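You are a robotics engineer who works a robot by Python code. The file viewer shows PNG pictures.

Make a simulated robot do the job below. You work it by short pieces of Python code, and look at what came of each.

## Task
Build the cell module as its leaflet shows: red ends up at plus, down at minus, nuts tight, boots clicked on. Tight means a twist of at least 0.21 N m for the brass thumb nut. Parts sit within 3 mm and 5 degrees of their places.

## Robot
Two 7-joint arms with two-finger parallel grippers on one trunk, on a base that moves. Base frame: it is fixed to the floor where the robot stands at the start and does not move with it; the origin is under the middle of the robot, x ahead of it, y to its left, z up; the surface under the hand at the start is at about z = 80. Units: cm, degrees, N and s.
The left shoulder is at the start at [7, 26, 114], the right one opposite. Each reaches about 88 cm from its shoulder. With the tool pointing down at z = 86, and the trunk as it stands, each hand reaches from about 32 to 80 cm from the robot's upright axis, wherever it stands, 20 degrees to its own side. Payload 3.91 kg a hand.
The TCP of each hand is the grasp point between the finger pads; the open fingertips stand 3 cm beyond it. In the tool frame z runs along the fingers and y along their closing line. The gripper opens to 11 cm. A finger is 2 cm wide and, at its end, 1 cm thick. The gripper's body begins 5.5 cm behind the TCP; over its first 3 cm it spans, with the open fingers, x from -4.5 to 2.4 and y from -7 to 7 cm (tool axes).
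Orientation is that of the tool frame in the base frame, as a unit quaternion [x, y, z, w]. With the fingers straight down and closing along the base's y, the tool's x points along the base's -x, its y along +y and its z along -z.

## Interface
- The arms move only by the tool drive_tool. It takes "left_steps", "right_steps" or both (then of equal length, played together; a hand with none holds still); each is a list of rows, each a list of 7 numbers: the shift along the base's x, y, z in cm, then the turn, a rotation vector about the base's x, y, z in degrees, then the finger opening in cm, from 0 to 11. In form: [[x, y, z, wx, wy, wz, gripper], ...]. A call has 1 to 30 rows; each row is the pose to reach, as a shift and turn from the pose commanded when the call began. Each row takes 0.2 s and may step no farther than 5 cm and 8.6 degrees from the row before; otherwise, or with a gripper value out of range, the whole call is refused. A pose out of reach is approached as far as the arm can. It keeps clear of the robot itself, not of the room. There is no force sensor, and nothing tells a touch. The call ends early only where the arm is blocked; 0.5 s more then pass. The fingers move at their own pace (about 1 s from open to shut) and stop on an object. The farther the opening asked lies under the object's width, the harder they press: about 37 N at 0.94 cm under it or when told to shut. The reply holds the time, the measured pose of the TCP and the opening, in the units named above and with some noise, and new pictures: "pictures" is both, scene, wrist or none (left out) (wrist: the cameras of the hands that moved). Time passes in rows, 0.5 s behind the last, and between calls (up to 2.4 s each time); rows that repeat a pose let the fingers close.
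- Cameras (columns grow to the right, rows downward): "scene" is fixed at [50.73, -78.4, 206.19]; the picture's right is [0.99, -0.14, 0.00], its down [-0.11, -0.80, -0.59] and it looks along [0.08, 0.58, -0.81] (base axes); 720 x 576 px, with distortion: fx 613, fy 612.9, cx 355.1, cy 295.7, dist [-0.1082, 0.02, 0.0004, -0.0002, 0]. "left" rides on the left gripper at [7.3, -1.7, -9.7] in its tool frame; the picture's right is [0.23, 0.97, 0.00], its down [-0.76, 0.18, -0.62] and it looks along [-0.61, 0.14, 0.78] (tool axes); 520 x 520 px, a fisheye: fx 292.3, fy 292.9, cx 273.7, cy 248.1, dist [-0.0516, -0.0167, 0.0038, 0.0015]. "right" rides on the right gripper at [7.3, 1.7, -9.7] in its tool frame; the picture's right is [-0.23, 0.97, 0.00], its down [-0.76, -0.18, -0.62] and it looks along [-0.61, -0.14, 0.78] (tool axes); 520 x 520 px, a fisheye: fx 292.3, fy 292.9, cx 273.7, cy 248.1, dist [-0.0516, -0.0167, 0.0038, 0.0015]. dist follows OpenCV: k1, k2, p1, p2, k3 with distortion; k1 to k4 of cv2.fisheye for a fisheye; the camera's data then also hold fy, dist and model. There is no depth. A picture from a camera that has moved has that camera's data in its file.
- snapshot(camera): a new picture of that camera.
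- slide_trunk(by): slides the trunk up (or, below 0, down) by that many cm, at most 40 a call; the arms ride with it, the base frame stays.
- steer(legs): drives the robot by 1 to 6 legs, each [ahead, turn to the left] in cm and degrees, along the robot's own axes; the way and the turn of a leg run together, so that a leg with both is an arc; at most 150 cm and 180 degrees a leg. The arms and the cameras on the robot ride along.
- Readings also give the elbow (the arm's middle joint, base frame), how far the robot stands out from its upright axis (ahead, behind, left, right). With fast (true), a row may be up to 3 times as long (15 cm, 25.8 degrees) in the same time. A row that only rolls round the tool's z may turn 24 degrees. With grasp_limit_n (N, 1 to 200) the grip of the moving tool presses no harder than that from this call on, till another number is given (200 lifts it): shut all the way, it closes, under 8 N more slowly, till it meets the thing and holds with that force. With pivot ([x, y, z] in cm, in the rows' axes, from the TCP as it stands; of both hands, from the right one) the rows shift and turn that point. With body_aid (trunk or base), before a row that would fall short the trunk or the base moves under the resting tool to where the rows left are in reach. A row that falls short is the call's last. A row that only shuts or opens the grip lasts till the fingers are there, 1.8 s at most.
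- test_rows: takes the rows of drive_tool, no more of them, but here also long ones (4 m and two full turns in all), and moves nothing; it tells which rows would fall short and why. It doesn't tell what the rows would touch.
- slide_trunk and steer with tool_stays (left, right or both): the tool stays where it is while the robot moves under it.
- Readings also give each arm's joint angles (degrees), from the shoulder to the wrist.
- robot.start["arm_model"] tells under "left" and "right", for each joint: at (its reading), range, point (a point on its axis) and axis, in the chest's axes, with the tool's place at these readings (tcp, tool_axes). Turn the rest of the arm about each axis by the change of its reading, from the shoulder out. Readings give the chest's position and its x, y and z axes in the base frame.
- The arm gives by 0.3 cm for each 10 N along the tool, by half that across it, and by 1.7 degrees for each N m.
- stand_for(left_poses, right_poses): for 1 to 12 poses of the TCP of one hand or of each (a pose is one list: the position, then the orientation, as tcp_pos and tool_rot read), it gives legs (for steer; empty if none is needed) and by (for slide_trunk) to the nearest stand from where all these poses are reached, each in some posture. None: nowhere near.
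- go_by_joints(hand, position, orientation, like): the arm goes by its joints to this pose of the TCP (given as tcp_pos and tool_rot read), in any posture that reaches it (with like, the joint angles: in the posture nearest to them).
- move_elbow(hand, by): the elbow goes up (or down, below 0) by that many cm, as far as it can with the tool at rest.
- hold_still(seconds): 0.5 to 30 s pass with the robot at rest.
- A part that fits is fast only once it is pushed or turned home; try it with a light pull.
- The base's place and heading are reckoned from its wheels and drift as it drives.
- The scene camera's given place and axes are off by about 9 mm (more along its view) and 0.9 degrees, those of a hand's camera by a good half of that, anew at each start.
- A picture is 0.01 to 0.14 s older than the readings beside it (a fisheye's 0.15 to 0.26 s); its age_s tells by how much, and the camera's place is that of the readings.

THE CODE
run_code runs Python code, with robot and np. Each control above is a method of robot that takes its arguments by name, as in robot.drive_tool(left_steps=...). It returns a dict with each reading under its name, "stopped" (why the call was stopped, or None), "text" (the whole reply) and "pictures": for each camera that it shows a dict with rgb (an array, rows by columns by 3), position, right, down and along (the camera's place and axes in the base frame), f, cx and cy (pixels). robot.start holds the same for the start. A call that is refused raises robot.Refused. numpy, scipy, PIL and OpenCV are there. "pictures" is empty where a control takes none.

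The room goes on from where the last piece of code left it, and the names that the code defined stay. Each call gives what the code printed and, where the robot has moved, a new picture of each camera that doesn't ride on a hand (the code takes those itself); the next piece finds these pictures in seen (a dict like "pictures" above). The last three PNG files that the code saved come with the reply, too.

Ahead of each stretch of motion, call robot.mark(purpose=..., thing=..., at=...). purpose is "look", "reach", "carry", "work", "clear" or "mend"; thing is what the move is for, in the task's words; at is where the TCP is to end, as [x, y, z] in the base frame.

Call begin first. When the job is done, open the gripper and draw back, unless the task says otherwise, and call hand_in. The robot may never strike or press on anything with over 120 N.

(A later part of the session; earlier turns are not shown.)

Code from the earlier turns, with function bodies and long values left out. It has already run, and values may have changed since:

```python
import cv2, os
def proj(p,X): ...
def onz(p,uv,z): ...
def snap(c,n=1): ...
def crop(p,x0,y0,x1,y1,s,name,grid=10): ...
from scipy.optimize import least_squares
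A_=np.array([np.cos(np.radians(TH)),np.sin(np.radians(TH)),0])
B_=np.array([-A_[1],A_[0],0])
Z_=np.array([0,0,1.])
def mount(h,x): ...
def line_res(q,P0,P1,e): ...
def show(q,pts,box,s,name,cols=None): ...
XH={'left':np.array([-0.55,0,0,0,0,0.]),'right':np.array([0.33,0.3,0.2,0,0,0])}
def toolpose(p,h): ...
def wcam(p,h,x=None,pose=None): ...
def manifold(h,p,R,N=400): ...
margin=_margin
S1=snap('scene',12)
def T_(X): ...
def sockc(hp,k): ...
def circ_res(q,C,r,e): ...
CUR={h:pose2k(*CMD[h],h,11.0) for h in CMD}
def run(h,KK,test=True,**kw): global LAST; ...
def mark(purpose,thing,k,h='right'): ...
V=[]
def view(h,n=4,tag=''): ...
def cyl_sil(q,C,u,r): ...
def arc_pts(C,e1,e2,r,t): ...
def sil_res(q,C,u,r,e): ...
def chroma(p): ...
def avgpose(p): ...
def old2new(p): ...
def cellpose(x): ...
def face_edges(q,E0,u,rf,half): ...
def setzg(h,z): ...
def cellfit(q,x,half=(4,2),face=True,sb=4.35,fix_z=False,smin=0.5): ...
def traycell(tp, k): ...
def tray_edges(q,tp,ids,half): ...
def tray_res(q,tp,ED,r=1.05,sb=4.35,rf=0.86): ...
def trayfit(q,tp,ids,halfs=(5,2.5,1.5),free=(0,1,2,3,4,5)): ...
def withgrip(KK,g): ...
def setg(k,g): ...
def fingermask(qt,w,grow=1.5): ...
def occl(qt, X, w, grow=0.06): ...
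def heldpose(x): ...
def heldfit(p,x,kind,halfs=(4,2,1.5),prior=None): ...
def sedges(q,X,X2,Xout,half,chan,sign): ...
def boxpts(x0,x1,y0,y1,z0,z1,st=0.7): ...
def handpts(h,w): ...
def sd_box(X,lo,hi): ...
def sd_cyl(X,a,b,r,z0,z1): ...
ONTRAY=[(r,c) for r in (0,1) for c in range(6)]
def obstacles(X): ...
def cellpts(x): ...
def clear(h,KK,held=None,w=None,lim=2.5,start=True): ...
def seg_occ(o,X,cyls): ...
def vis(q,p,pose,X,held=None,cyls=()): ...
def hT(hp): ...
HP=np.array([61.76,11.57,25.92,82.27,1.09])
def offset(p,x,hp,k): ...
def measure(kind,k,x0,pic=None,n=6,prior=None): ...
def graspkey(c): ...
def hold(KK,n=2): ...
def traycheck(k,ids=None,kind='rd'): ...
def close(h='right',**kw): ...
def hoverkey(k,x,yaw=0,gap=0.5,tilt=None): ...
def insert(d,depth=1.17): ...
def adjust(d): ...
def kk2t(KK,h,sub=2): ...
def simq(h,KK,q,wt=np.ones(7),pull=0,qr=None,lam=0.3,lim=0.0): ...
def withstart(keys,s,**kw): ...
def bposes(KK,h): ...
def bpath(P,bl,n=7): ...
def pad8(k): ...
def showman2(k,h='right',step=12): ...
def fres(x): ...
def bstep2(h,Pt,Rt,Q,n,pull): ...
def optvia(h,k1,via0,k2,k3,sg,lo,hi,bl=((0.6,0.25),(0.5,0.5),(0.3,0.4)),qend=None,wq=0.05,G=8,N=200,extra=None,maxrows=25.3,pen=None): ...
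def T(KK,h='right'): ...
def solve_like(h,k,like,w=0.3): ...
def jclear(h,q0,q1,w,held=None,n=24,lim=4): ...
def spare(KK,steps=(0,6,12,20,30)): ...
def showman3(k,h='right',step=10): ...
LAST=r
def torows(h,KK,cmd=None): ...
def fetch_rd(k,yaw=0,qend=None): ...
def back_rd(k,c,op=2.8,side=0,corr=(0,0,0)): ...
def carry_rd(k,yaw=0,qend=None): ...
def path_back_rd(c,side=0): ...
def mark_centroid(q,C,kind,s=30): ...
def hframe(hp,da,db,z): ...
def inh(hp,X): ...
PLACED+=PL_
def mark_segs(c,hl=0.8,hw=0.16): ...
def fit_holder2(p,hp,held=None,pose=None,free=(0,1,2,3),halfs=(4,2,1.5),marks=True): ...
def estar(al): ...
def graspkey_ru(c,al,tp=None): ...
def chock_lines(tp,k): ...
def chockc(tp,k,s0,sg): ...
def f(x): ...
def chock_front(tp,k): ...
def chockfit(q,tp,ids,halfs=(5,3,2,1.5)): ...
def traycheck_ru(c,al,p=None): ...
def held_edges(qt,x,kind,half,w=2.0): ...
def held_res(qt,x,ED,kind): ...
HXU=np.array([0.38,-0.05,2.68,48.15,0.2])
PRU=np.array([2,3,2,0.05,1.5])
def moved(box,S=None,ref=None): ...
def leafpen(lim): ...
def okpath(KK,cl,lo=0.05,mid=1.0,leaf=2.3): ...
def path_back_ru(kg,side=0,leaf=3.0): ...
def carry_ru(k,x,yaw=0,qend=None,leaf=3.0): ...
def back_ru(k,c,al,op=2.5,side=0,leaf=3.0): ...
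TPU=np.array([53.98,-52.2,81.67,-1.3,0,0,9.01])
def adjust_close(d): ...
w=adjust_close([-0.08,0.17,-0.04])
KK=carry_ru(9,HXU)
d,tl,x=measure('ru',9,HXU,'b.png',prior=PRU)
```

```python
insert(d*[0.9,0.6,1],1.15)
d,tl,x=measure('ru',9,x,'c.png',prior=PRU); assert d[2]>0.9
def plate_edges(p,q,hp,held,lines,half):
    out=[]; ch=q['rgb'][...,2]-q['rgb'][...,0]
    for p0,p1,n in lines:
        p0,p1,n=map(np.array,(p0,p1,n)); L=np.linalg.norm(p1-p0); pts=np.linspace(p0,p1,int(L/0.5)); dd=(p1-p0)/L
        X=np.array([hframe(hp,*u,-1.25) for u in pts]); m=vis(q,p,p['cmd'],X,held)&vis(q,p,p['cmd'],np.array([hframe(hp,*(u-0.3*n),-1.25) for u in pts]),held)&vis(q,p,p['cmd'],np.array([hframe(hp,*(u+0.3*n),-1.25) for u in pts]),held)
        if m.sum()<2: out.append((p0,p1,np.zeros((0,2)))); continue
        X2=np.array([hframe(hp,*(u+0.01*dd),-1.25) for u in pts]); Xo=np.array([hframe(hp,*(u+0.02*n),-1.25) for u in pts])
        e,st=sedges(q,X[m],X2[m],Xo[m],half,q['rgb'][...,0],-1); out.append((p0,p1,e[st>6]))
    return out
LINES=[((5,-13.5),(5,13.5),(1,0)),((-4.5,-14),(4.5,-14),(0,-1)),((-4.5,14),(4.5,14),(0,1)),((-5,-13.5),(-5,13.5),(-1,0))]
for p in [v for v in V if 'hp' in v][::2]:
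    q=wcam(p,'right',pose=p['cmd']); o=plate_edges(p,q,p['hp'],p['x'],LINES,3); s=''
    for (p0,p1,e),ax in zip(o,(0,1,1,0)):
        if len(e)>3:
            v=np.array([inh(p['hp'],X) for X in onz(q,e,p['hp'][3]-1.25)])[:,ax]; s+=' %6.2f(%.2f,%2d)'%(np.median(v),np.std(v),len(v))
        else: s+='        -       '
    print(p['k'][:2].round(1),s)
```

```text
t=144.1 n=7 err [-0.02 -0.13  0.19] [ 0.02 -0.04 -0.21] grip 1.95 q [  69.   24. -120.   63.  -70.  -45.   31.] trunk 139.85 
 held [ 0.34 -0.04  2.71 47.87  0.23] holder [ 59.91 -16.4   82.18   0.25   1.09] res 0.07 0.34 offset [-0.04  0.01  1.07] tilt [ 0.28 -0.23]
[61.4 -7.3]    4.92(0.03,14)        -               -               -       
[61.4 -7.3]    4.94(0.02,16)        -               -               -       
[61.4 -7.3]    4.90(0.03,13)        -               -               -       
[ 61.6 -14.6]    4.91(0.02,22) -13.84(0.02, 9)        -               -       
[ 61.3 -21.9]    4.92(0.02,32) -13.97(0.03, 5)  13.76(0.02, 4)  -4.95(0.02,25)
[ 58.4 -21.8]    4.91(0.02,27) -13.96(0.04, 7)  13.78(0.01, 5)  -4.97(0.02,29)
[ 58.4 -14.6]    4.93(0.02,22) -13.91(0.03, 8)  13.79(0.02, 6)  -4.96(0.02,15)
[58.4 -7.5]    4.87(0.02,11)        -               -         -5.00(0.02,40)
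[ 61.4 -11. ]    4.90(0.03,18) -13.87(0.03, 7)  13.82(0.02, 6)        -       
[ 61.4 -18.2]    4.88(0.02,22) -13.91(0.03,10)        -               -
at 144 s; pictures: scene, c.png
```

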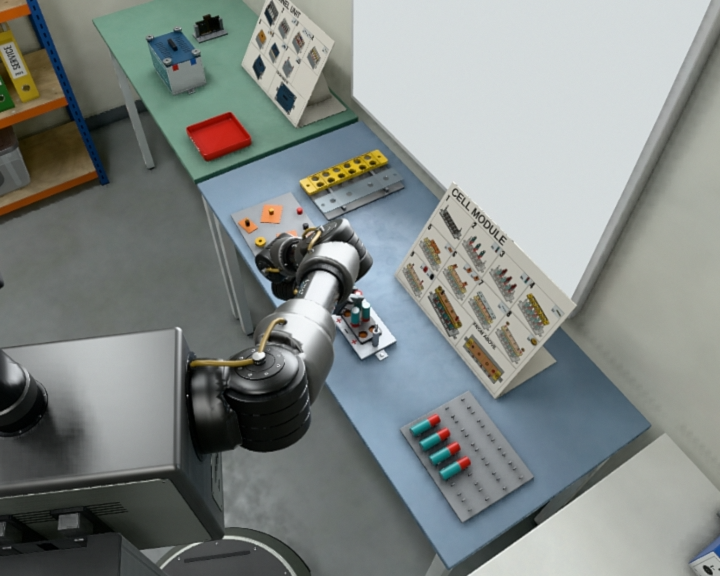

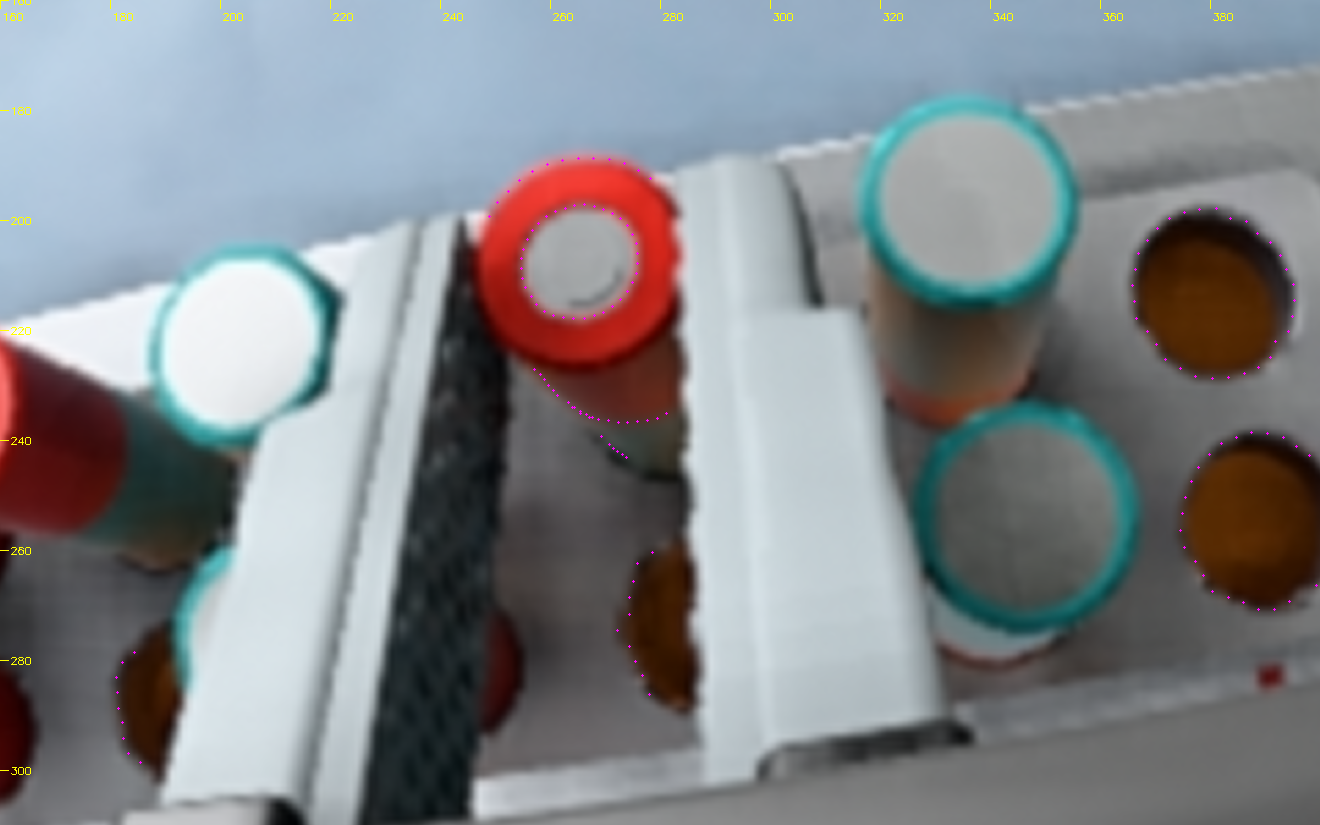

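```python
import inspect
d,tp=back_ru(9,3,42)
```

```text
t=144.9 n=1 err [-0.03 -0.09  0.18] [0.16 0.03 0.09] grip 2.58 q [  69.   24. -120.   63.  -70.  -45.   31.] trunk 139.85 
  via [  60.9  -38.9   94.5   39.6  -20.6 -145.     5.8] margins [ 87.  46.  15.  34.   7.  43. 136.] rows 15.7 qend [  36.   62. -123.   36.  -26.   72.  -26.]
20 {('finger', 'cells'): (0.18, 0.0), ('finger', 'traycells'): (0.54, 20.0), ('finger', 'table'): (0.97, 18.0)}
t=149.2 n=20 err [-0.1  -0.32  0.15] [0.03 0.24 0.13] grip 2.83 q [  35.   61. -121.   34.  -32.   72.  -32.] trunk 139.66 
 tray [ 54.22 -52.16  81.79  -1.55   0.     0.     9.01] res 0.49 end in tool [ 0.48 -0.07  2.37] shift [0.18 0.01 0.12]
at 149 s; pictures: scene, a.png
```

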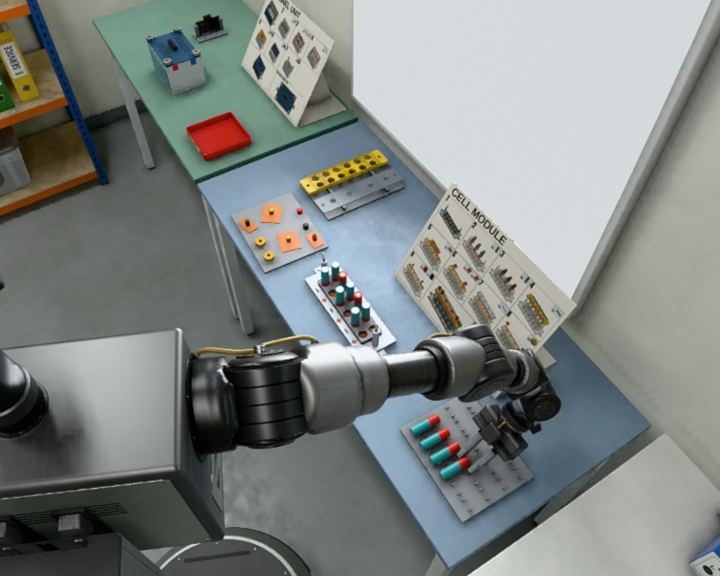

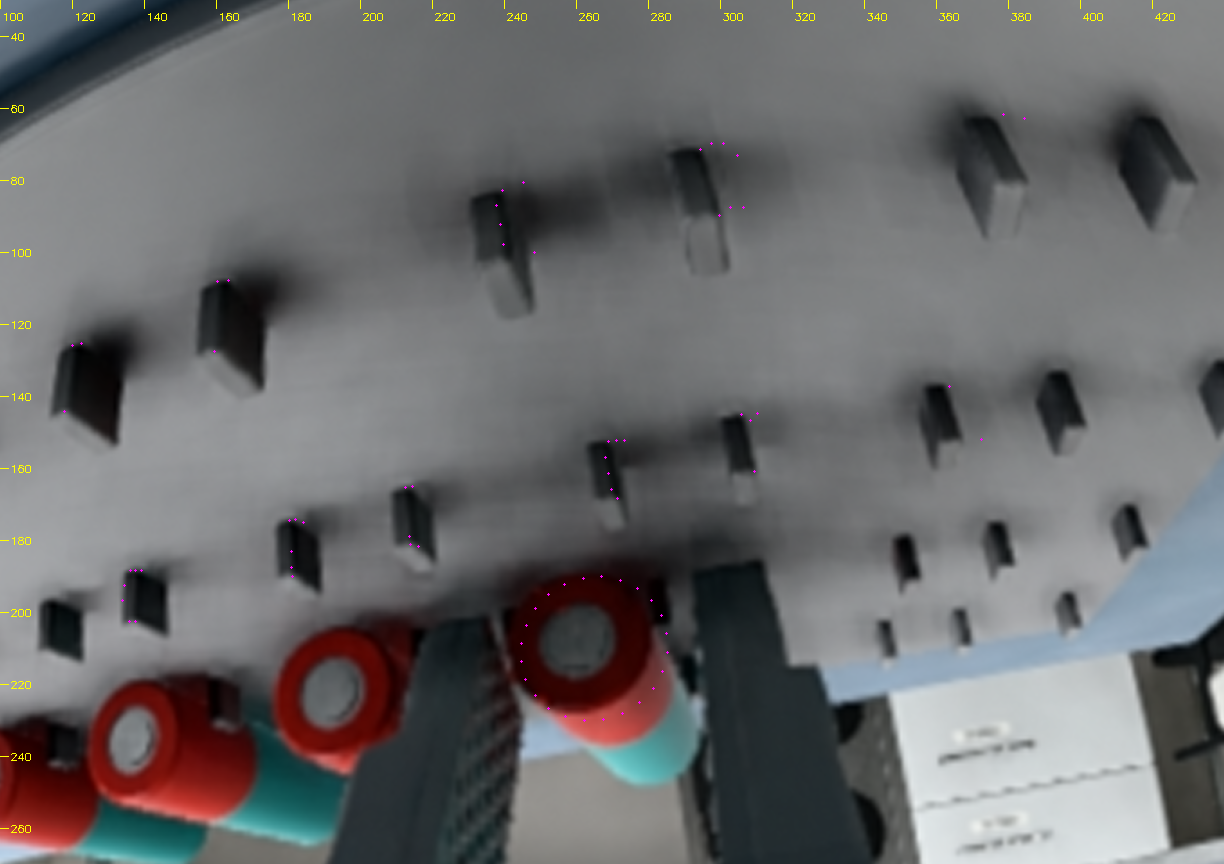

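```python
def traycheck_ru(c,al,p=None):
    p=p or view('right',6,'pregrasp'); q=wcam(chroma(p),'right',pose=p['cmd']); best=None
    for da in (0,-0.2,0.2):
        for db in (0,-0.25,0.25):
            t0=np.array(TPU,float); t0[0]+=da; t0[1]+=db
            try: tp,E,e=chockfit(q,t0,[(1,j) for j in range(6) if abs(j-c)<=1])
            except Exception: continue
            sc=sum(map(len,E))/(0.3+e)
            if best is None or sc>best[0]: best=(sc,tp,E,e)
    sc,tp,E,e=best
    E0,u0=traycell(tp,(0,c)); t,R=p['cmd']; Et=R.T@(E0+7.14*u0-t); d=R@(Et-estar(al)); d=np.array([d@A_,d@B_,d[2]])
    print(' tray',tp.round(2),'n',sum(map(len,E)),'res',e.round(2),'end in tool',Et.round(2),'shift',d.round(2))
    show(q,E+[proj(q,arc_pts(E0+6.95*u0,np.cross(Z_,u0),Z_,1.05,np.arange(24)*np.pi/12))],(100,30,440,270),3.6,'a.png')
    return d,tp
print(TPU)
d,tp=traycheck_ru(3,42)
p=V[-1]; t,R=toolpose(p,'right'); dp=t-p['cmd'][0]; print(np.array([dp@A_,dp@B_,dp[2]]).round(2))
```

```text
[ 53.98 -52.2   81.67  -1.3    0.     0.     9.01]
 tray [ 54.06 -51.98  81.68  -1.39   0.     0.     9.01] n 102 res 0.37 end in tool [ 0.46 -0.26  2.53] shift [0.06 0.21 0.01]
[-0.03 -0.23  0.  ]
at 149 s; pictures: a.png
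```

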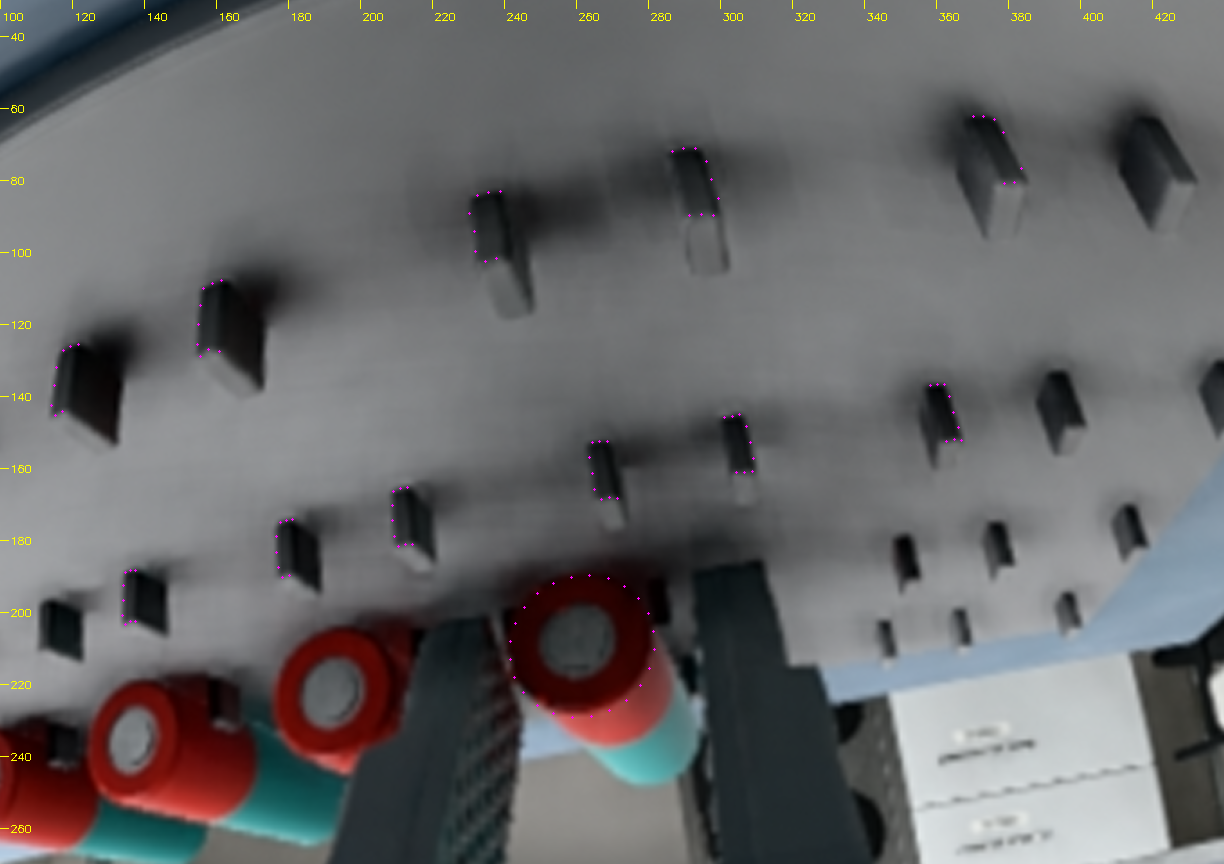

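```python
w=adjust_close(d*[0.8,0.8,0.8]); assert 1.85<w<2.1,w
KK=carry_ru(11,HXU); run('right',KK)
d,tl,x=measure('ru',11,HXU,'b.png',prior=PRU)
```

```text
t=150.2 n=4 err [-0.12 -0.26  0.08] [-0.07  0.27  0.17] grip 1.92 q [  35.   61. -122.   34.  -32.   72.  -31.] trunk 139.66 
  via [  63.7  -41.7   96.5   20.8  -11.  -162.7  -20. ] margins [ 77.  49.  10.  31.  10.  43. 121.] rows 15.1 qend [  74.   26. -137.   79.  -69.  -42.   50.]
19 {('finger', 'table'): (0.98, 0.0), ('finger', 'traycells'): (0.81, 0.5), ('held', 'table'): (0.58, 0.0), ('held', 'traycells'): (1.52, 0.0), ('held', 'post'): (0.6, 13.0), ('held', 'cells'): (1.44, 16.5), ('finger', 'post'): (1.06, 16.5), ('finger', 'cells'): (0.87, 17.0), ('held', 'holder'): (0.45, 19.0)}
  via [  63.5  -40.7   98.5   19.7  -15.  -169.1  -11.7] margins [ 76.  49.  10.  31.   9.  43. 121.] rows 15.6 qend [  74.   26. -137.   79.  -70.  -43.   50.]
20 {('finger', 'table'): (0.98, 0.0), ('finger', 'traycells'): (0.8, 0.5), ('held', 'table'): (0.58, 0.0), ('held', 'traycells'): (1.52, 0.0), ('cam', 'leaflet'): (2.97, 4.0), ('held', 'post'): (0.73, 14.0), ('held', 'cells'): (1.44, 17.5), ('finger', 'post'): (1.06, 17.5), ('finger', 'cells'): (0.87, 18.0), ('held', 'holder'): (0.45, 20.0)}
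  via [  63.5  -44.1   99.5   19.2  -16.5 -168.6  -15.4] margins [ 74.  49.  10.  31.  10.  43. 121.] rows 15.4 qend [  74.   26. -137.   79.  -69.  -43.   50.]
20 {('finger', 'table'): (0.98, 0.0), ('finger', 'traycells'): (0.8, 0.5), ('held', 'table'): (0.58, 0.0), ('held', 'traycells'): (1.52, 0.0), ('held', 'post'): (0.76, 14.0), ('held', 'cells'): (1.44, 17.5), ('finger', 'post'): (1.06, 17.5), ('held', 'holder'): (0.45, 20.0), ('finger', 'cells'): (0.87, 18.0)}
Traceback (most recent call last):
  File "code99", line 3, in <module>
    KK=carry_ru(11,HXU); run('right',KK)
  File "code91", line 23, in carry_ru
    raise RuntimeError('no clear path')
RuntimeError: no clear path
at 150 s; pictures: scene
```

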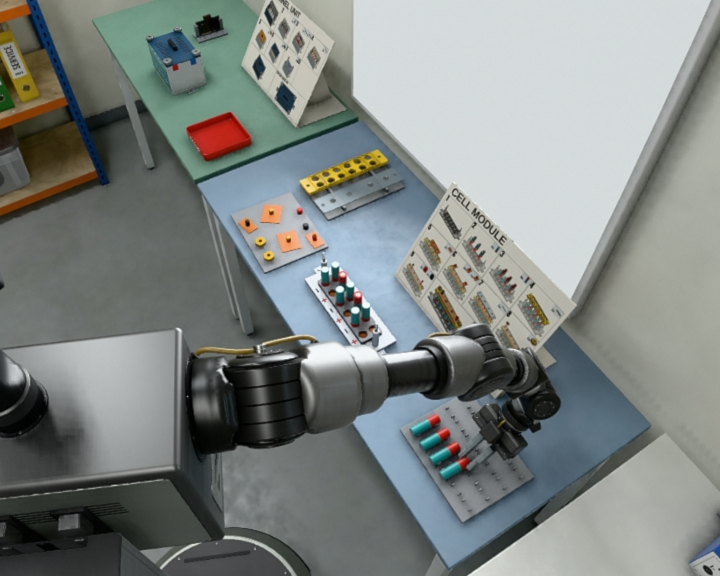

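```python
def carry_ru(k,x,yaw=0,qend=None,leaf=3.0,pre=(0.8,0,8.2,-8),bl2=(0.4,0.4)):
    k0=CUR['right'].copy(); kh=hoverkey(k,x,yaw); kh[1]-=0.02; mark('carry','cell',kh-[0,0,1.6,0,0,0,0,0])
    for zmin in (96.5,98,99.5):
        KK=optvia('right',k0+[-0.6,0.3,5.5,0,0,0,0,0],(61,-33,zmin+0.5,0,-8,-180,0),kh+[pre[0],pre[1],pre[2],0,pre[3],0,0,0],kh,[2,4,1,15,12,10,8],[55,-48,zmin,-30,-25,-215,-20],[66,-22,zmin+3,40,30,-145,20],bl=((0.6,0.2),(0.5,0.5),bl2),extra=kh-[0,0,1.7,0,0,0,0,0],qend=qend,G=7,pen=leafpen(leaf))
        KK=hold(KK,2); c=clear('right',KK,cellpts(x),lim=3); print(len(KK),c)
        if okpath(KK,c,0.3,1.0,leaf-0.6) and 'every' in T(np.r_[KK,(kh-[0,0,1.7,0,0,0,0,0])[None]]): return KK
    raise RuntimeError('no clear path')
KK=carry_ru(11,HXU,pre=(1.8,0.3,9.2,-6)); run('right',KK)
d,tl,x=measure('ru',11,HXU,'b.png',prior=PRU)
```

```text
via [  63.1  -40.4   96.7   29.3  -10.  -163.9  -18.6] margins [ 75.  49.   9.  31.   9.  43. 121.] rows 15.7 qend [  74.   26. -138.   79.  -69.  -42.   50.]
20 {('finger', 'table'): (0.98, 0.0), ('finger', 'traycells'): (0.8, 0.5), ('held', 'table'): (0.58, 0.0), ('held', 'traycells'): (1.52, 0.0), ('held', 'post'): (1.59, 13.5), ('held', 'cells'): (1.38, 15.5), ('finger', 'post'): (1.06, 18.0), ('finger', 'cells'): (0.87, 18.0), ('held', 'holder'): (0.45, 20.0)}
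t=154.5 n=20 err [-0.14 -0.22  0.22] [ 0.18  0.4  -0.05] grip 1.92 q [  72.   31. -127.   82.  -76.  -48.   47.] trunk 140.07 
 held [ 0.37 -0.04  2.73 47.7   0.28] holder [ 59.95 -16.34  82.05   0.21   1.09] res 0.1 0.2 offset [-0.09  0.04 -0.66] tilt [ 0.45 -0.28]
at 154 s; pictures: scene, b.png
```

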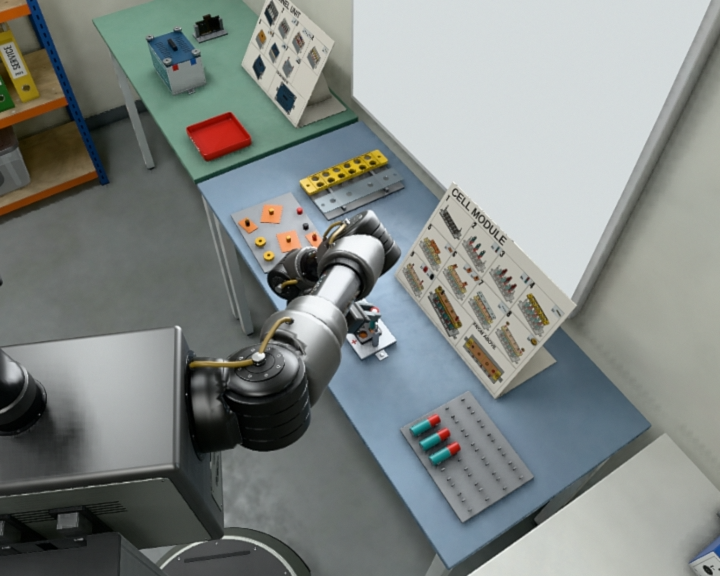

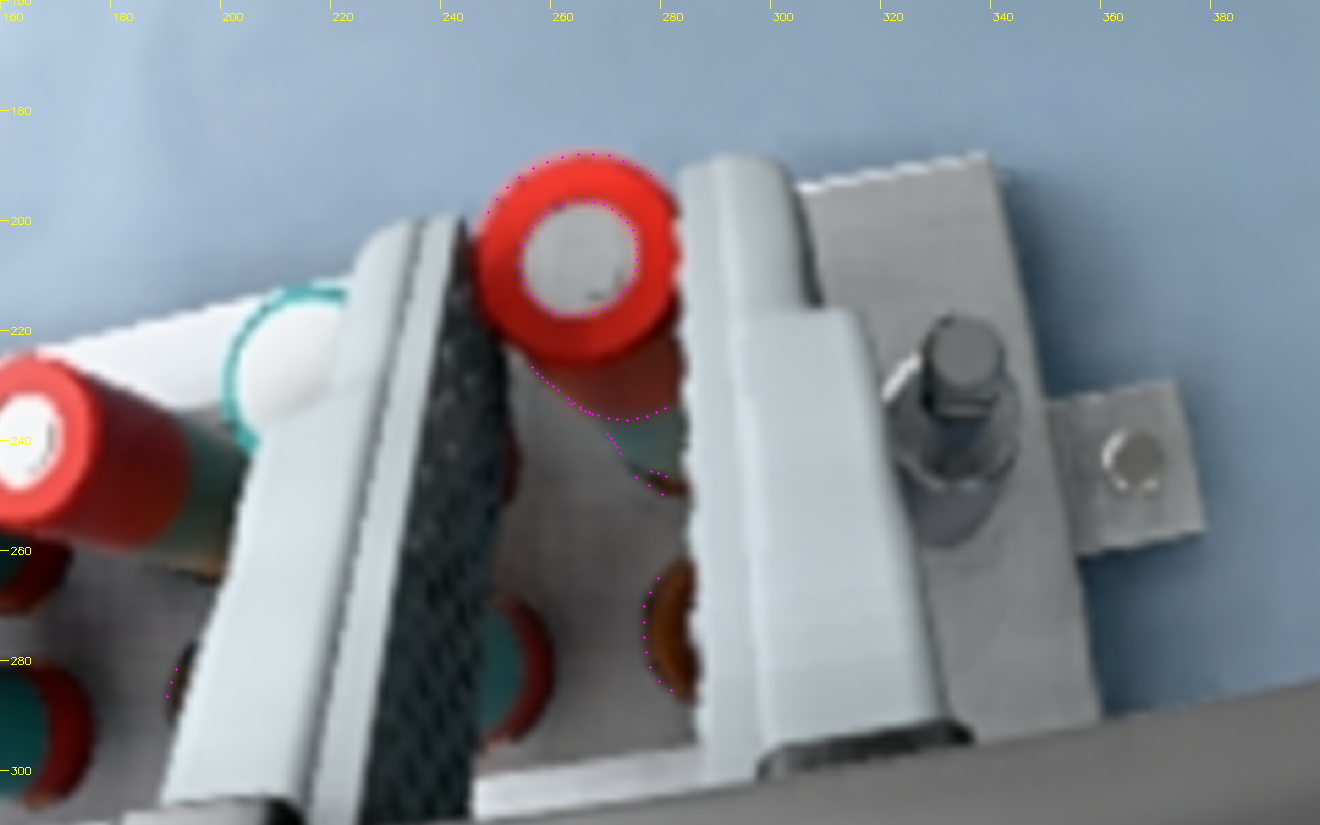

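```python
print(LINES)
LINES2=[((4.91,-13.5),(4.91,13.5),(1,0)),((-4.97,-13.5),(-4.97,13.5),(-1,0)),((-4.6,-13.91),(-1.6,-13.91),(0,-1)),((1.6,-13.91),(4.6,-13.91),(0,-1)),((-4.6,13.79),(-1.6,13.79),(0,1)),((1.6,13.79),(4.6,13.79),(0,1))]
p=V[-1]; hp=p['hp']; q=wcam(p,'right',pose=p['cmd'])
PE=plate_edges(p,q,hp,x,LINES2,3)
for p0,p1,e in PE:
    if len(e): 
        X=inh(hp,np.array([onz(q,u,hp[3]-1.25) for u in e])); print(p0,p1,len(e),X.round(2).tolist())
show(q,[e for _,_,e in PE if len(e)],(60,160,400,340),4,'b.png')
```

```text
[((5, -13.5), (5, 13.5), (1, 0)), ((-4.5, -14), (4.5, -14), (0, -1)), ((-4.5, 14), (4.5, 14), (0, 1)), ((-5, -13.5), (-5, 13.5), (-1, 0))]
[  4.91 -13.5 ] [ 4.91 13.5 ] 14 [[13.81, -13.1, -1.67], [4.55, -4.14, -0.57], [9.93, -9.03, -1.25]]
Traceback (most recent call last):
  File "code101", line 8, in <module>
    X=inh(hp,np.array([onz(q,u,hp[3]-1.25) for u in e])); print(p0,p1,len(e),X.round(2).tolist())
  File "code79", line 17, in inh
    c,s=np.cos(np.radians(hp[2])),np.sin(np.radians(hp[2])); d=X-np.array([hp[0],hp[1],hp[3]]); return np.array([c*d[0]+s*d[1],-s*d[0]+c*d[1],d[2]])
                                                                                                                                              ~^^^
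IndexError: index 2 is out of bounds for axis 0 with size 2
at 154 s; pictures: none, as the robot has not moved
```

```python
for p0,p1,e in PE:
    if len(e): 
        X=np.array([inh(hp,onz(q,u,hp[3]-1.25)) for u in e]); print(p0,p1,len(e),X[:,:2].round(2).tolist())
show(q,[e for _,_,e in PE if len(e)],(60,160,400,340),4,'b.png')
```

```text
[  4.91 -13.5 ] [ 4.91 13.5 ] 14 [[4.95, -13.5], [4.95, -12.99], [4.94, -12.48], [4.95, -11.97], [4.94, -11.46], [4.95, -1.27], [4.93, -0.76], [4.97, -0.25], [4.97, 0.27], [4.93, 4.34], [4.98, 4.86], [4.97, 5.37], [4.97, 9.45], [4.94, 9.95]]
[ -4.6  -13.91] [ -1.6  -13.91] 2 [[-2.35, -14.07], [-1.6, -14.1]]
[  1.6  -13.91] [  4.6  -13.91] 4 [[1.6, -14.06], [3.11, -14.08], [3.86, -14.05], [4.61, -14.02]]
at 154 s; pictures: b.png
```

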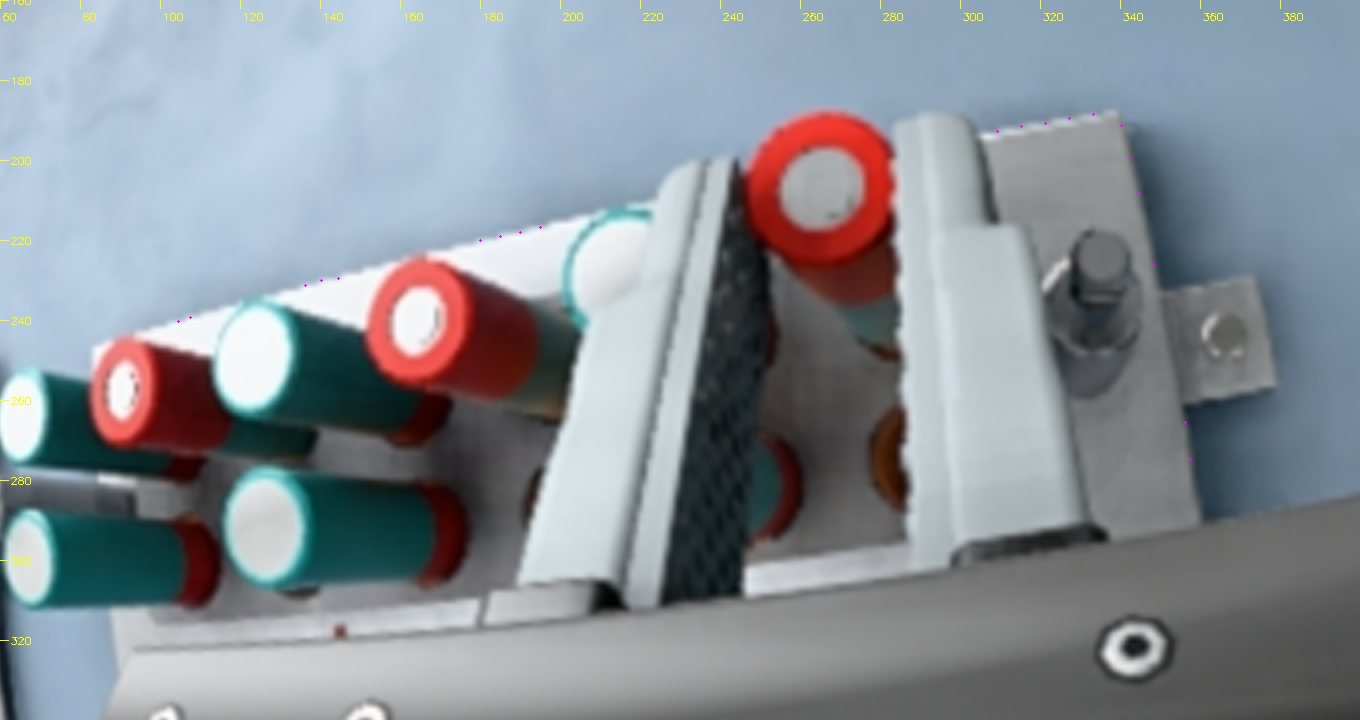

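```python
fit_holder2_old=fit_holder2
def fit_holder3(p,hp,held=None,pose=None,free=(0,1,2,3)):
    hp,E,q,s=fit_holder2_old(p,hp,held,pose); free=list(free)
    EC=[(k,e) for k,e in E if k>=0]
    for half in (3,2):
        PE=[m for m in plate_edges(p,q,hp,held,LINES2,half) if len(m[2])]
        def f(x):
            h=hp.copy(); h[free]=x; r=[circ_res(q,sockc(h,k),h[4],e) for k,e in EC]+[line_res(q,hframe(h,*p0,-1.25),hframe(h,*p1,-1.25),e) for p0,p1,e in PE]
            return np.concatenate(r+[[(h[2]-HP[2])*1.0,(h[3]-82.15)*3]])
        s=least_squares(f,hp[free],loss='cauchy',f_scale=0.5); hp[free]=s.x
    return hp,E+[(-1,e) for _,_,e in PE],q,s
hp3,E,q,s=fit_holder3(p,HP,x); print(hT(hp3).round(2),s.fun.round(1)); print(offset(p,x,hp3,11))
# the same on earlier hover pictures
for pp in [v for v in V if v['tag']=='hover' and 'hp' in v][-9:-1]:
    h3,E,q,s=fit_holder3(pp,HP,pp['x']); print(pp['k'][:3].round(1),hT(pp['hp']).round(2),hT(h3).round(2),len(s.fun))
```

```text
[ 59.85 -16.43  82.46   0.28   1.09] [ 0.4  0.7  0.8 -1.1 -0.9 -0.9 -0.3 -0.  -0.1 -0.2 -0.   0.5 -0.5 -0.2 -0.7 -0.5 -0.3  0.1  0.3  0.3  0.4  0.1 -0.2 -0.2  0.1  0.2 -0.  -0.1  0.   0.3  0.1  0.6  0.1  0.2  0.4  0.1 -0.5  0.3  0.9]
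(array([-0.17862497, -0.04603931, -0.24943997]), array([ 0.44686696, -0.27559659]))
[ 58.4 -14.6  87.6] [ 59.94 -16.37  82.12  -0.01   1.09] [ 59.95 -16.36  82.13  -0.04   1.09] 109
[58.5 -7.3 89.2] [ 59.83 -16.58  82.29  -0.27   1.09] [ 59.81 -16.57  82.34  -0.23   1.09] 145
[58.4 -7.5 89.1] [ 59.88 -16.61  82.32  -0.22   1.09] [ 59.86 -16.6   82.33  -0.18   1.09] 138
[58.4 -7.6 87.7] [ 59.81 -16.47  82.26  -0.16   1.09] [ 59.8  -16.48  82.26  -0.12   1.09] 128
[ 61.4 -11.   89.4] [ 59.97 -16.37  82.14  -0.06   1.09] [ 59.96 -16.37  82.15   0.08   1.09] 80
[ 61.3 -11.   87.6] [ 59.91 -16.32  82.22   0.32   1.09] [ 59.91 -16.33  82.17   0.28   1.09] 80
[ 61.4 -18.2  89.4] [ 59.94 -16.43  82.28   0.29   1.09] [ 59.95 -16.44  82.25   0.22   1.09] 103
[ 61.3 -18.2  87.8] [ 59.91 -16.4   82.18   0.25   1.09] [ 59.91 -16.4   82.19   0.29   1.09] 107
at 154 s; pictures: none, as the robot has not moved
```

```python
for z in (82.05,82.15,82.25):
    h0=np.array(HP,float); h0[3]=z
    hp3,E,q,s=fit_holder3(p,h0,x,free=(0,1,2)); print(hT(hp3).round(2),np.median(np.abs(s.fun)).round(2),offset(p,x,hp3,11)[0].round(2))
t,R=toolpose(p,'right'); dp=t-p['cmd'][0]; print(np.array([dp@A_,dp@B_,dp[2]]).round(2))
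crop(p,255,225,305,300,12,'b.png',False)
```

```text
[ 59.99 -16.36  82.07   0.13   1.09] 0.25 [-0.07  0.03 -0.64]
[ 59.99 -16.36  82.06   0.14   1.09] 0.23 [-0.06  0.02 -0.65]
[ 59.99 -16.36  82.05   0.14   1.09] 0.24 [-0.06  0.03 -0.66]
[-0.14 -0.12  0.26]
at 154 s; pictures: b.png
```

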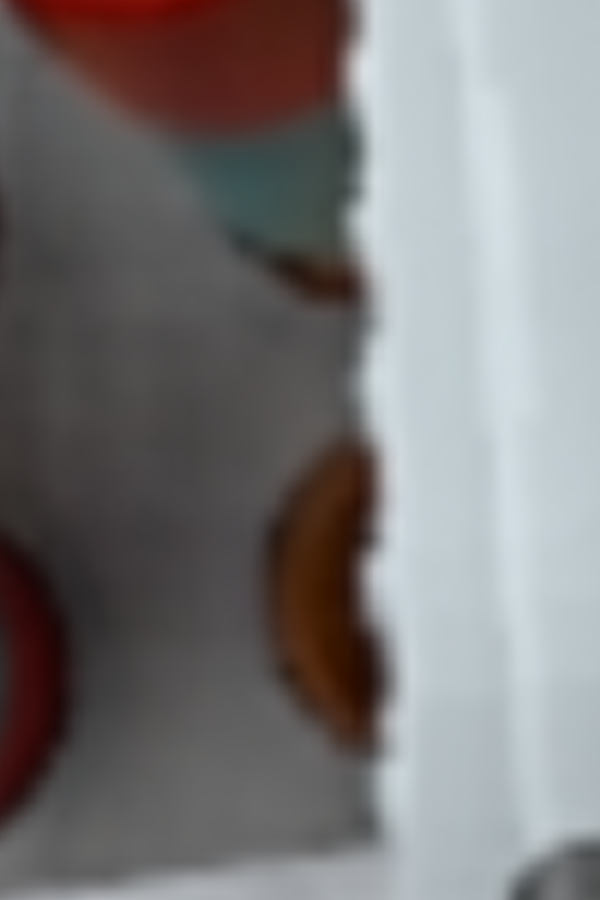

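```python
fit_holder2=lambda p,hp,held=None,pose=None,free=(0,1,2,3): fit_holder3(p,hp,held,pose,free)
insert(np.array([-0.06,0.01,-0.62]),1.15)
d,tl,x=measure('ru',11,x,'b.png',prior=PRU)
```

```text
t=155.9 n=7 err [-0.05 -0.15  0.11] [ 0.16  0.3  -0.06] grip 1.92 q [  70.   30. -127.   78.  -72.  -48.   44.] trunk 140.07 
 held [ 0.36 -0.04  2.74 47.6   0.3 ] holder [ 59.95 -16.34  82.23   0.27   1.09] res 0.12 0.22 offset [-0.03  0.04  1.3 ] tilt [ 0.55 -0.3 ]
at 156 s; pictures: scene, b.png
```

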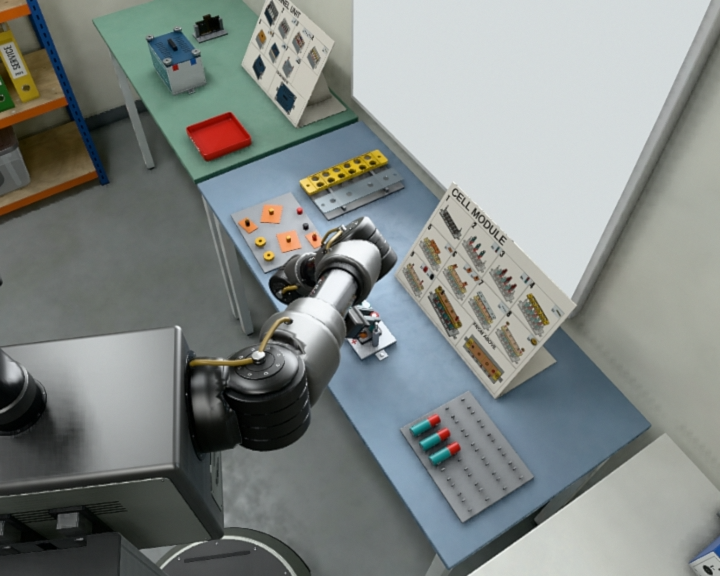

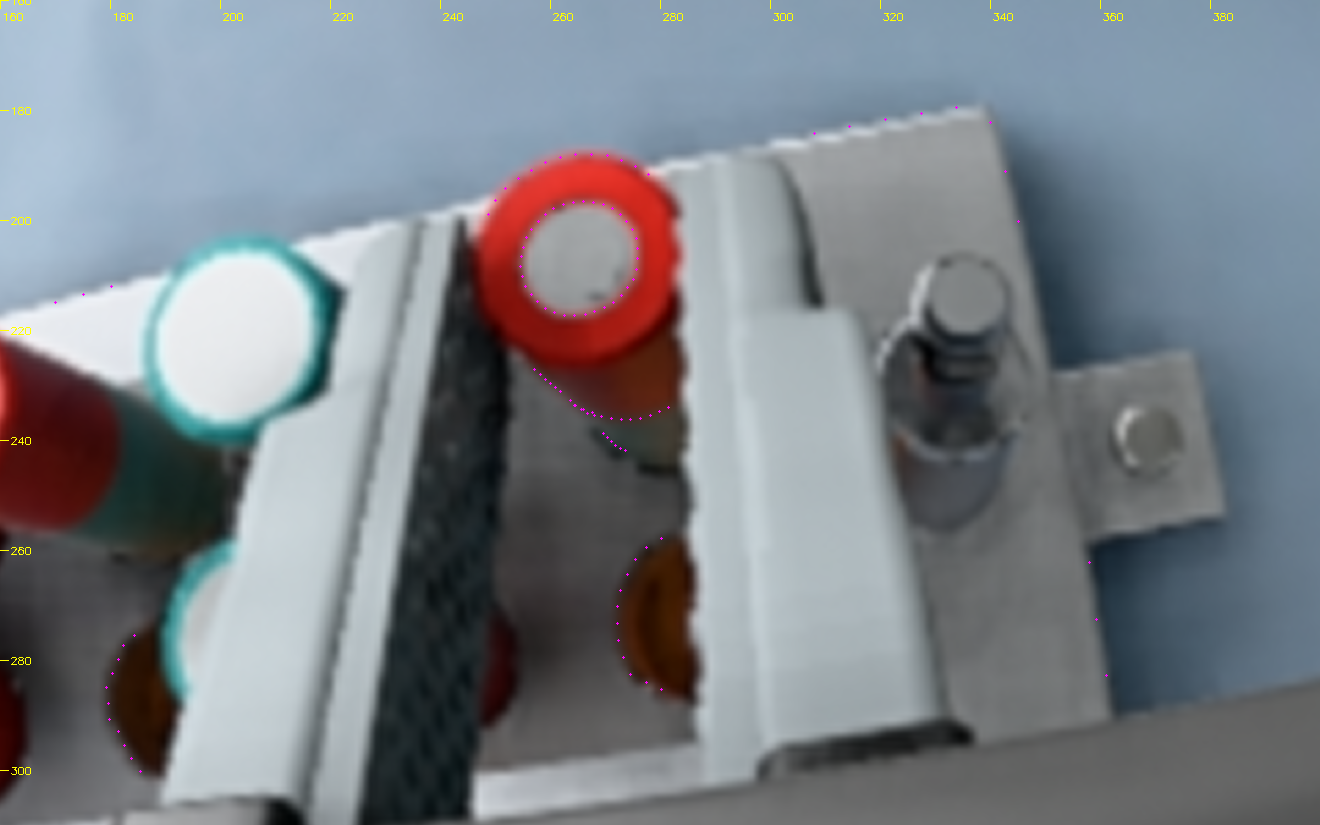

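```python
for c in (2,1,0):
    for al in (28,31,34,38,42):
        kg=graspkey_ru(c,al); pre=kg.copy(); pre[2]=87; pre[0]-=0.6
        cl=clear('right',np.array([pre,kg]),w=2.9,lim=6,start=False); print(c,al,{k:v[0] for k,v in cl.items() if k[1]=='leaflet'})
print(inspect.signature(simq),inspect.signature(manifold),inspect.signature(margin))
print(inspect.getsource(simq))
```

```text
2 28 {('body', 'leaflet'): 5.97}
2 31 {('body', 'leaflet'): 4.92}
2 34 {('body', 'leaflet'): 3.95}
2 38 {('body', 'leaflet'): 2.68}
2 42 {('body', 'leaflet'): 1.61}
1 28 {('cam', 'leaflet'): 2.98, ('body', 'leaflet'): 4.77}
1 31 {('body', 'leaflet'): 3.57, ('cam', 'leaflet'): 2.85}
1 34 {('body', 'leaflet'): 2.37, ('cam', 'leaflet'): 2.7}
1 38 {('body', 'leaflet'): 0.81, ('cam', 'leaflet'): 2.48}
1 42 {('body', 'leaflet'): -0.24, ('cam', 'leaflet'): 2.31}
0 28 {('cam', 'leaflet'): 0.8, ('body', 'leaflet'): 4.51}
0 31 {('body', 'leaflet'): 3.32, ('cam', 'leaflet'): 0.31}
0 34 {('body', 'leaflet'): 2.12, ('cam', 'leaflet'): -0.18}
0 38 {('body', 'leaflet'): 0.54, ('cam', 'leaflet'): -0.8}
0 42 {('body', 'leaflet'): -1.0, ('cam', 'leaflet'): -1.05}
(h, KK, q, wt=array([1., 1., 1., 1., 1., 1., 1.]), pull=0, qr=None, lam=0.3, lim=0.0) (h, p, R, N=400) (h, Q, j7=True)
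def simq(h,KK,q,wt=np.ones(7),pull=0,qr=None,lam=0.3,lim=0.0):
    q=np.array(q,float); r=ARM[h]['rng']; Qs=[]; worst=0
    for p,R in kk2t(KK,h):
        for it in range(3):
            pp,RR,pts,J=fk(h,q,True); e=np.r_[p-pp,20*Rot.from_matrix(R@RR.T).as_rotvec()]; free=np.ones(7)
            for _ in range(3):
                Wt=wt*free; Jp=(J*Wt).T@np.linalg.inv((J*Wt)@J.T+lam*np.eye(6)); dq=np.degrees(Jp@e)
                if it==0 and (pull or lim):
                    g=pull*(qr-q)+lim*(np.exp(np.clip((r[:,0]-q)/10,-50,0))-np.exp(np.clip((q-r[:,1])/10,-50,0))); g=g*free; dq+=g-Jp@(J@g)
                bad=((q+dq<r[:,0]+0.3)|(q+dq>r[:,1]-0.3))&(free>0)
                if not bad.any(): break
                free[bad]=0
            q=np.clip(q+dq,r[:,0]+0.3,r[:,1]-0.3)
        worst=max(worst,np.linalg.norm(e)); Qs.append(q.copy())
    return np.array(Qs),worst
at 156 s; pictures: none, as the robot has not moved
```

```python
q0=np.array(LAST['right_joint angles'])
def xof(al): 
    e=estar(al); return np.array([e[0]-0.05,-0.05,e[2]+0.15,90-al,0.2])
print(xof(42),HXU)
for c in (1,0):
    for al in (16,20,24):
        kg=graspkey_ru(c,al); pre=kg.copy(); pre[2]=87; pre[0]-=0.6
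        cl=clear('right',np.array([pre,kg]),w=2.9,lim=6,start=False); print(c,al,estar(al).round(2),{k:v[0] for k,v in cl.items() if k[1] in('leaflet','table')})
for k in (5,3,1):
    for al in (38,31,24,20):
        out=[]
        for yaw in (-15,0,15,30):
            kh=hoverkey(k,xof(al),yaw); KK=np.linspace(CUR['right']+[0,0,3,0,0,0,0,0],kh,8)
            Q,w=simq('right',KK,q0); out.append((yaw,round(w,1),Q[-1].round(0).astype(int).tolist()))
        print(k,al,out)
```

```text
[ 0.37193597 -0.05        2.72854828 48.          0.2       ] [ 0.38 -0.05  2.68 48.15  0.2 ]
1 16 [-1.11 -0.05  2.88] {('cam', 'leaflet'): 3.84, ('finger', 'table'): 0.97}
1 20 [-0.56 -0.05  2.82] {('cam', 'leaflet'): 3.55, ('finger', 'table'): 0.97}
1 24 [-0.2  -0.05  2.77] {('cam', 'leaflet'): 3.23, ('finger', 'table'): 0.97}
0 16 [-1.11 -0.05  2.88] {('cam', 'leaflet'): 2.52, ('finger', 'table'): 0.97}
0 20 [-0.56 -0.05  2.82] {('cam', 'leaflet'): 2.05, ('finger', 'table'): 0.97}
0 24 [-0.2  -0.05  2.77] {('cam', 'leaflet'): 1.46, ('finger', 'table'): 0.97}
5 38 [(-15, np.float64(0.0), [73, 17, -135, 70, -84, -30, 65]), (0, np.float64(0.0), [72, 23, -133, 82, -83, -46, 61]), (15, np.float64(0.0), [71, 30, -132, 91, -78, -62, 49]), (30, np.float64(0.0), [77, 35, -146, 100, -44, -71, 20])]
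5 31 [(-15, np.float64(0.0), [72, 9, -146, 66, -83, -23, 71]), (0, np.float64(0.3), [72, 14, -145, 78, -83, -40, 71]), (15, np.float64(0.0), [71, 19, -145, 87, -84, -58, 68]), (30, np.float64(0.0), [72, 29, -144, 96, -66, -76, 43])]
5 24 [(-15, np.float64(2.5), [69, 9, -145, 59, -83, -25, 67]), (0, np.float64(2.0), [70, 12, -146, 73, -84, -41, 70]), (15, np.float64(1.9), [69, 18, -146, 82, -83, -59, 68]), (30, np.float64(1.1), [61, 33, -126, 90, -82, -90, 46])]
5 20 [(-15, np.float64(3.5), [67, 8, -145, 54, -83, -26, 65]), (0, np.float64(3.4), [69, 12, -146, 69, -83, -41, 68]), (15, np.float64(3.0), [67, 18, -144, 80, -83, -62, 66]), (30, np.float64(16.4), [56, 36, -118, 88, -79, -97, 37])]
3 38 [(-15, np.float64(0.0), [68, 11, -122, 46, -82, -34, 44]), (0, np.float64(0.0), [70, 18, -125, 65, -79, -44, 44]), (15, np.float64(0.0), [73, 24, -131, 79, -69, -54, 36]), (30, np.float64(0.0), [79, 28, -144, 90, -45, -61, 18])]
3 31 [(-15, np.float64(0.0), [65, 5, -131, 36, -83, -30, 46]), (0, np.float64(0.0), [67, 14, -127, 59, -83, -47, 49]), (15, np.float64(0.0), [70, 20, -132, 75, -76, -59, 44]), (30, np.float64(0.0), [75, 24, -145, 87, -54, -67, 29])]
3 24 [(-15, np.float64(0.0), [60, -3, -144, 22, -82, -22, 44]), (0, np.float64(0.0), [67, 6, -141, 53, -84, -40, 56]), (15, np.float64(0.0), [66, 16, -133, 69, -83, -62, 52]), (30, np.float64(0.0), [71, 21, -143, 82, -66, -73, 41])]
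3 20 [(-15, np.float64(0.3), [56, -6, -144, 10, -82, -25, 38]), (0, np.float64(0.3), [65, 3, -146, 49, -84, -37, 58]), (15, np.float64(0.1), [67, 9, -145, 66, -84, -55, 61]), (30, np.float64(0.0), [68, 19, -141, 78, -74, -76, 48])]
1 38 [(-15, np.float64(0.3), [61, 1, -87, 8, -58, -58, -5]), (0, np.float64(0.0), [69, 9, -126, 43, -70, -37, 28]), (15, np.float64(0.0), [73, 17, -130, 63, -61, -46, 24]), (30, np.float64(0.0), [78, 22, -141, 77, -43, -52, 12])]
1 31 [(-15, np.float64(0.3), [59, 1, -82, 9, -47, -70, -15]), (0, np.float64(0.0), [66, 4, -128, 35, -71, -40, 29]), (15, np.float64(0.0), [70, 13, -132, 59, -65, -51, 29]), (30, np.float64(0.0), [75, 19, -143, 74, -47, -58, 19])]
1 24 [(-15, np.float64(0.2), [56, -1, -81, 7, -32, -76, -27]), (0, np.float64(0.0), [61, -1, -131, 24, -71, -42, 27]), (15, np.float64(0.0), [67, 10, -134, 53, -69, -55, 33]), (30, np.float64(0.0), [72, 15, -145, 70, -53, -63, 27])]
1 20 [(-15, np.float64(0.6), [54, 0, -81, 10, -21, -82, -35]), (0, np.float64(0.0), [58, -4, -132, 14, -69, -44, 23]), (15, np.float64(0.0), [66, 8, -136, 50, -71, -57, 35]), (30, np.float64(0.0), [70, 14, -145, 68, -57, -66, 31])]
at 156 s; pictures: none, as the robot has not moved
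```

```python
d,tp=back_ru(11,2,38,op=2.45,leaf=2.6)
```

```text
t=157.1 n=1 err [-0.05 -0.13  0.08] [-0.2  -0.15 -0.04] grip 2.44 q [  70.   29. -127.   78.  -73.  -48.   45.] trunk 140.07 
  via [  61.8  -42.6   94.5   40.   -22.1 -145.    -8.7] margins [ 81.  52.  14.  41.   4.  54. 123.] rows 14.6 qend [  43.   64. -124.   46.  -29.   61.  -24.]
19 {('finger', 'post'): (0.27, 0.0), ('finger', 'cells'): (0.18, 0.0), ('cam', 'leaflet'): (2.82, 13.0), ('finger', 'traycells'): (0.54, 19.0), ('finger', 'table'): (0.97, 17.0), ('body', 'leaflet'): (2.68, 17.0)}
t=160.9 n=19 err [-0.04  0.02  0.16] [-0.13  0.13 -0.26] grip 2.86 q [  42.   64. -120.   45.  -36.   60.  -29.] trunk 139.64 
 tray [ 54.06 -52.22  81.58  -1.02   0.     0.     9.01] n 104 res 0.35 end in tool [ 0.5  -0.07  2.61] shift [ 0.11  0.01 -0.09]
at 161 s; pictures: scene, a.png
```

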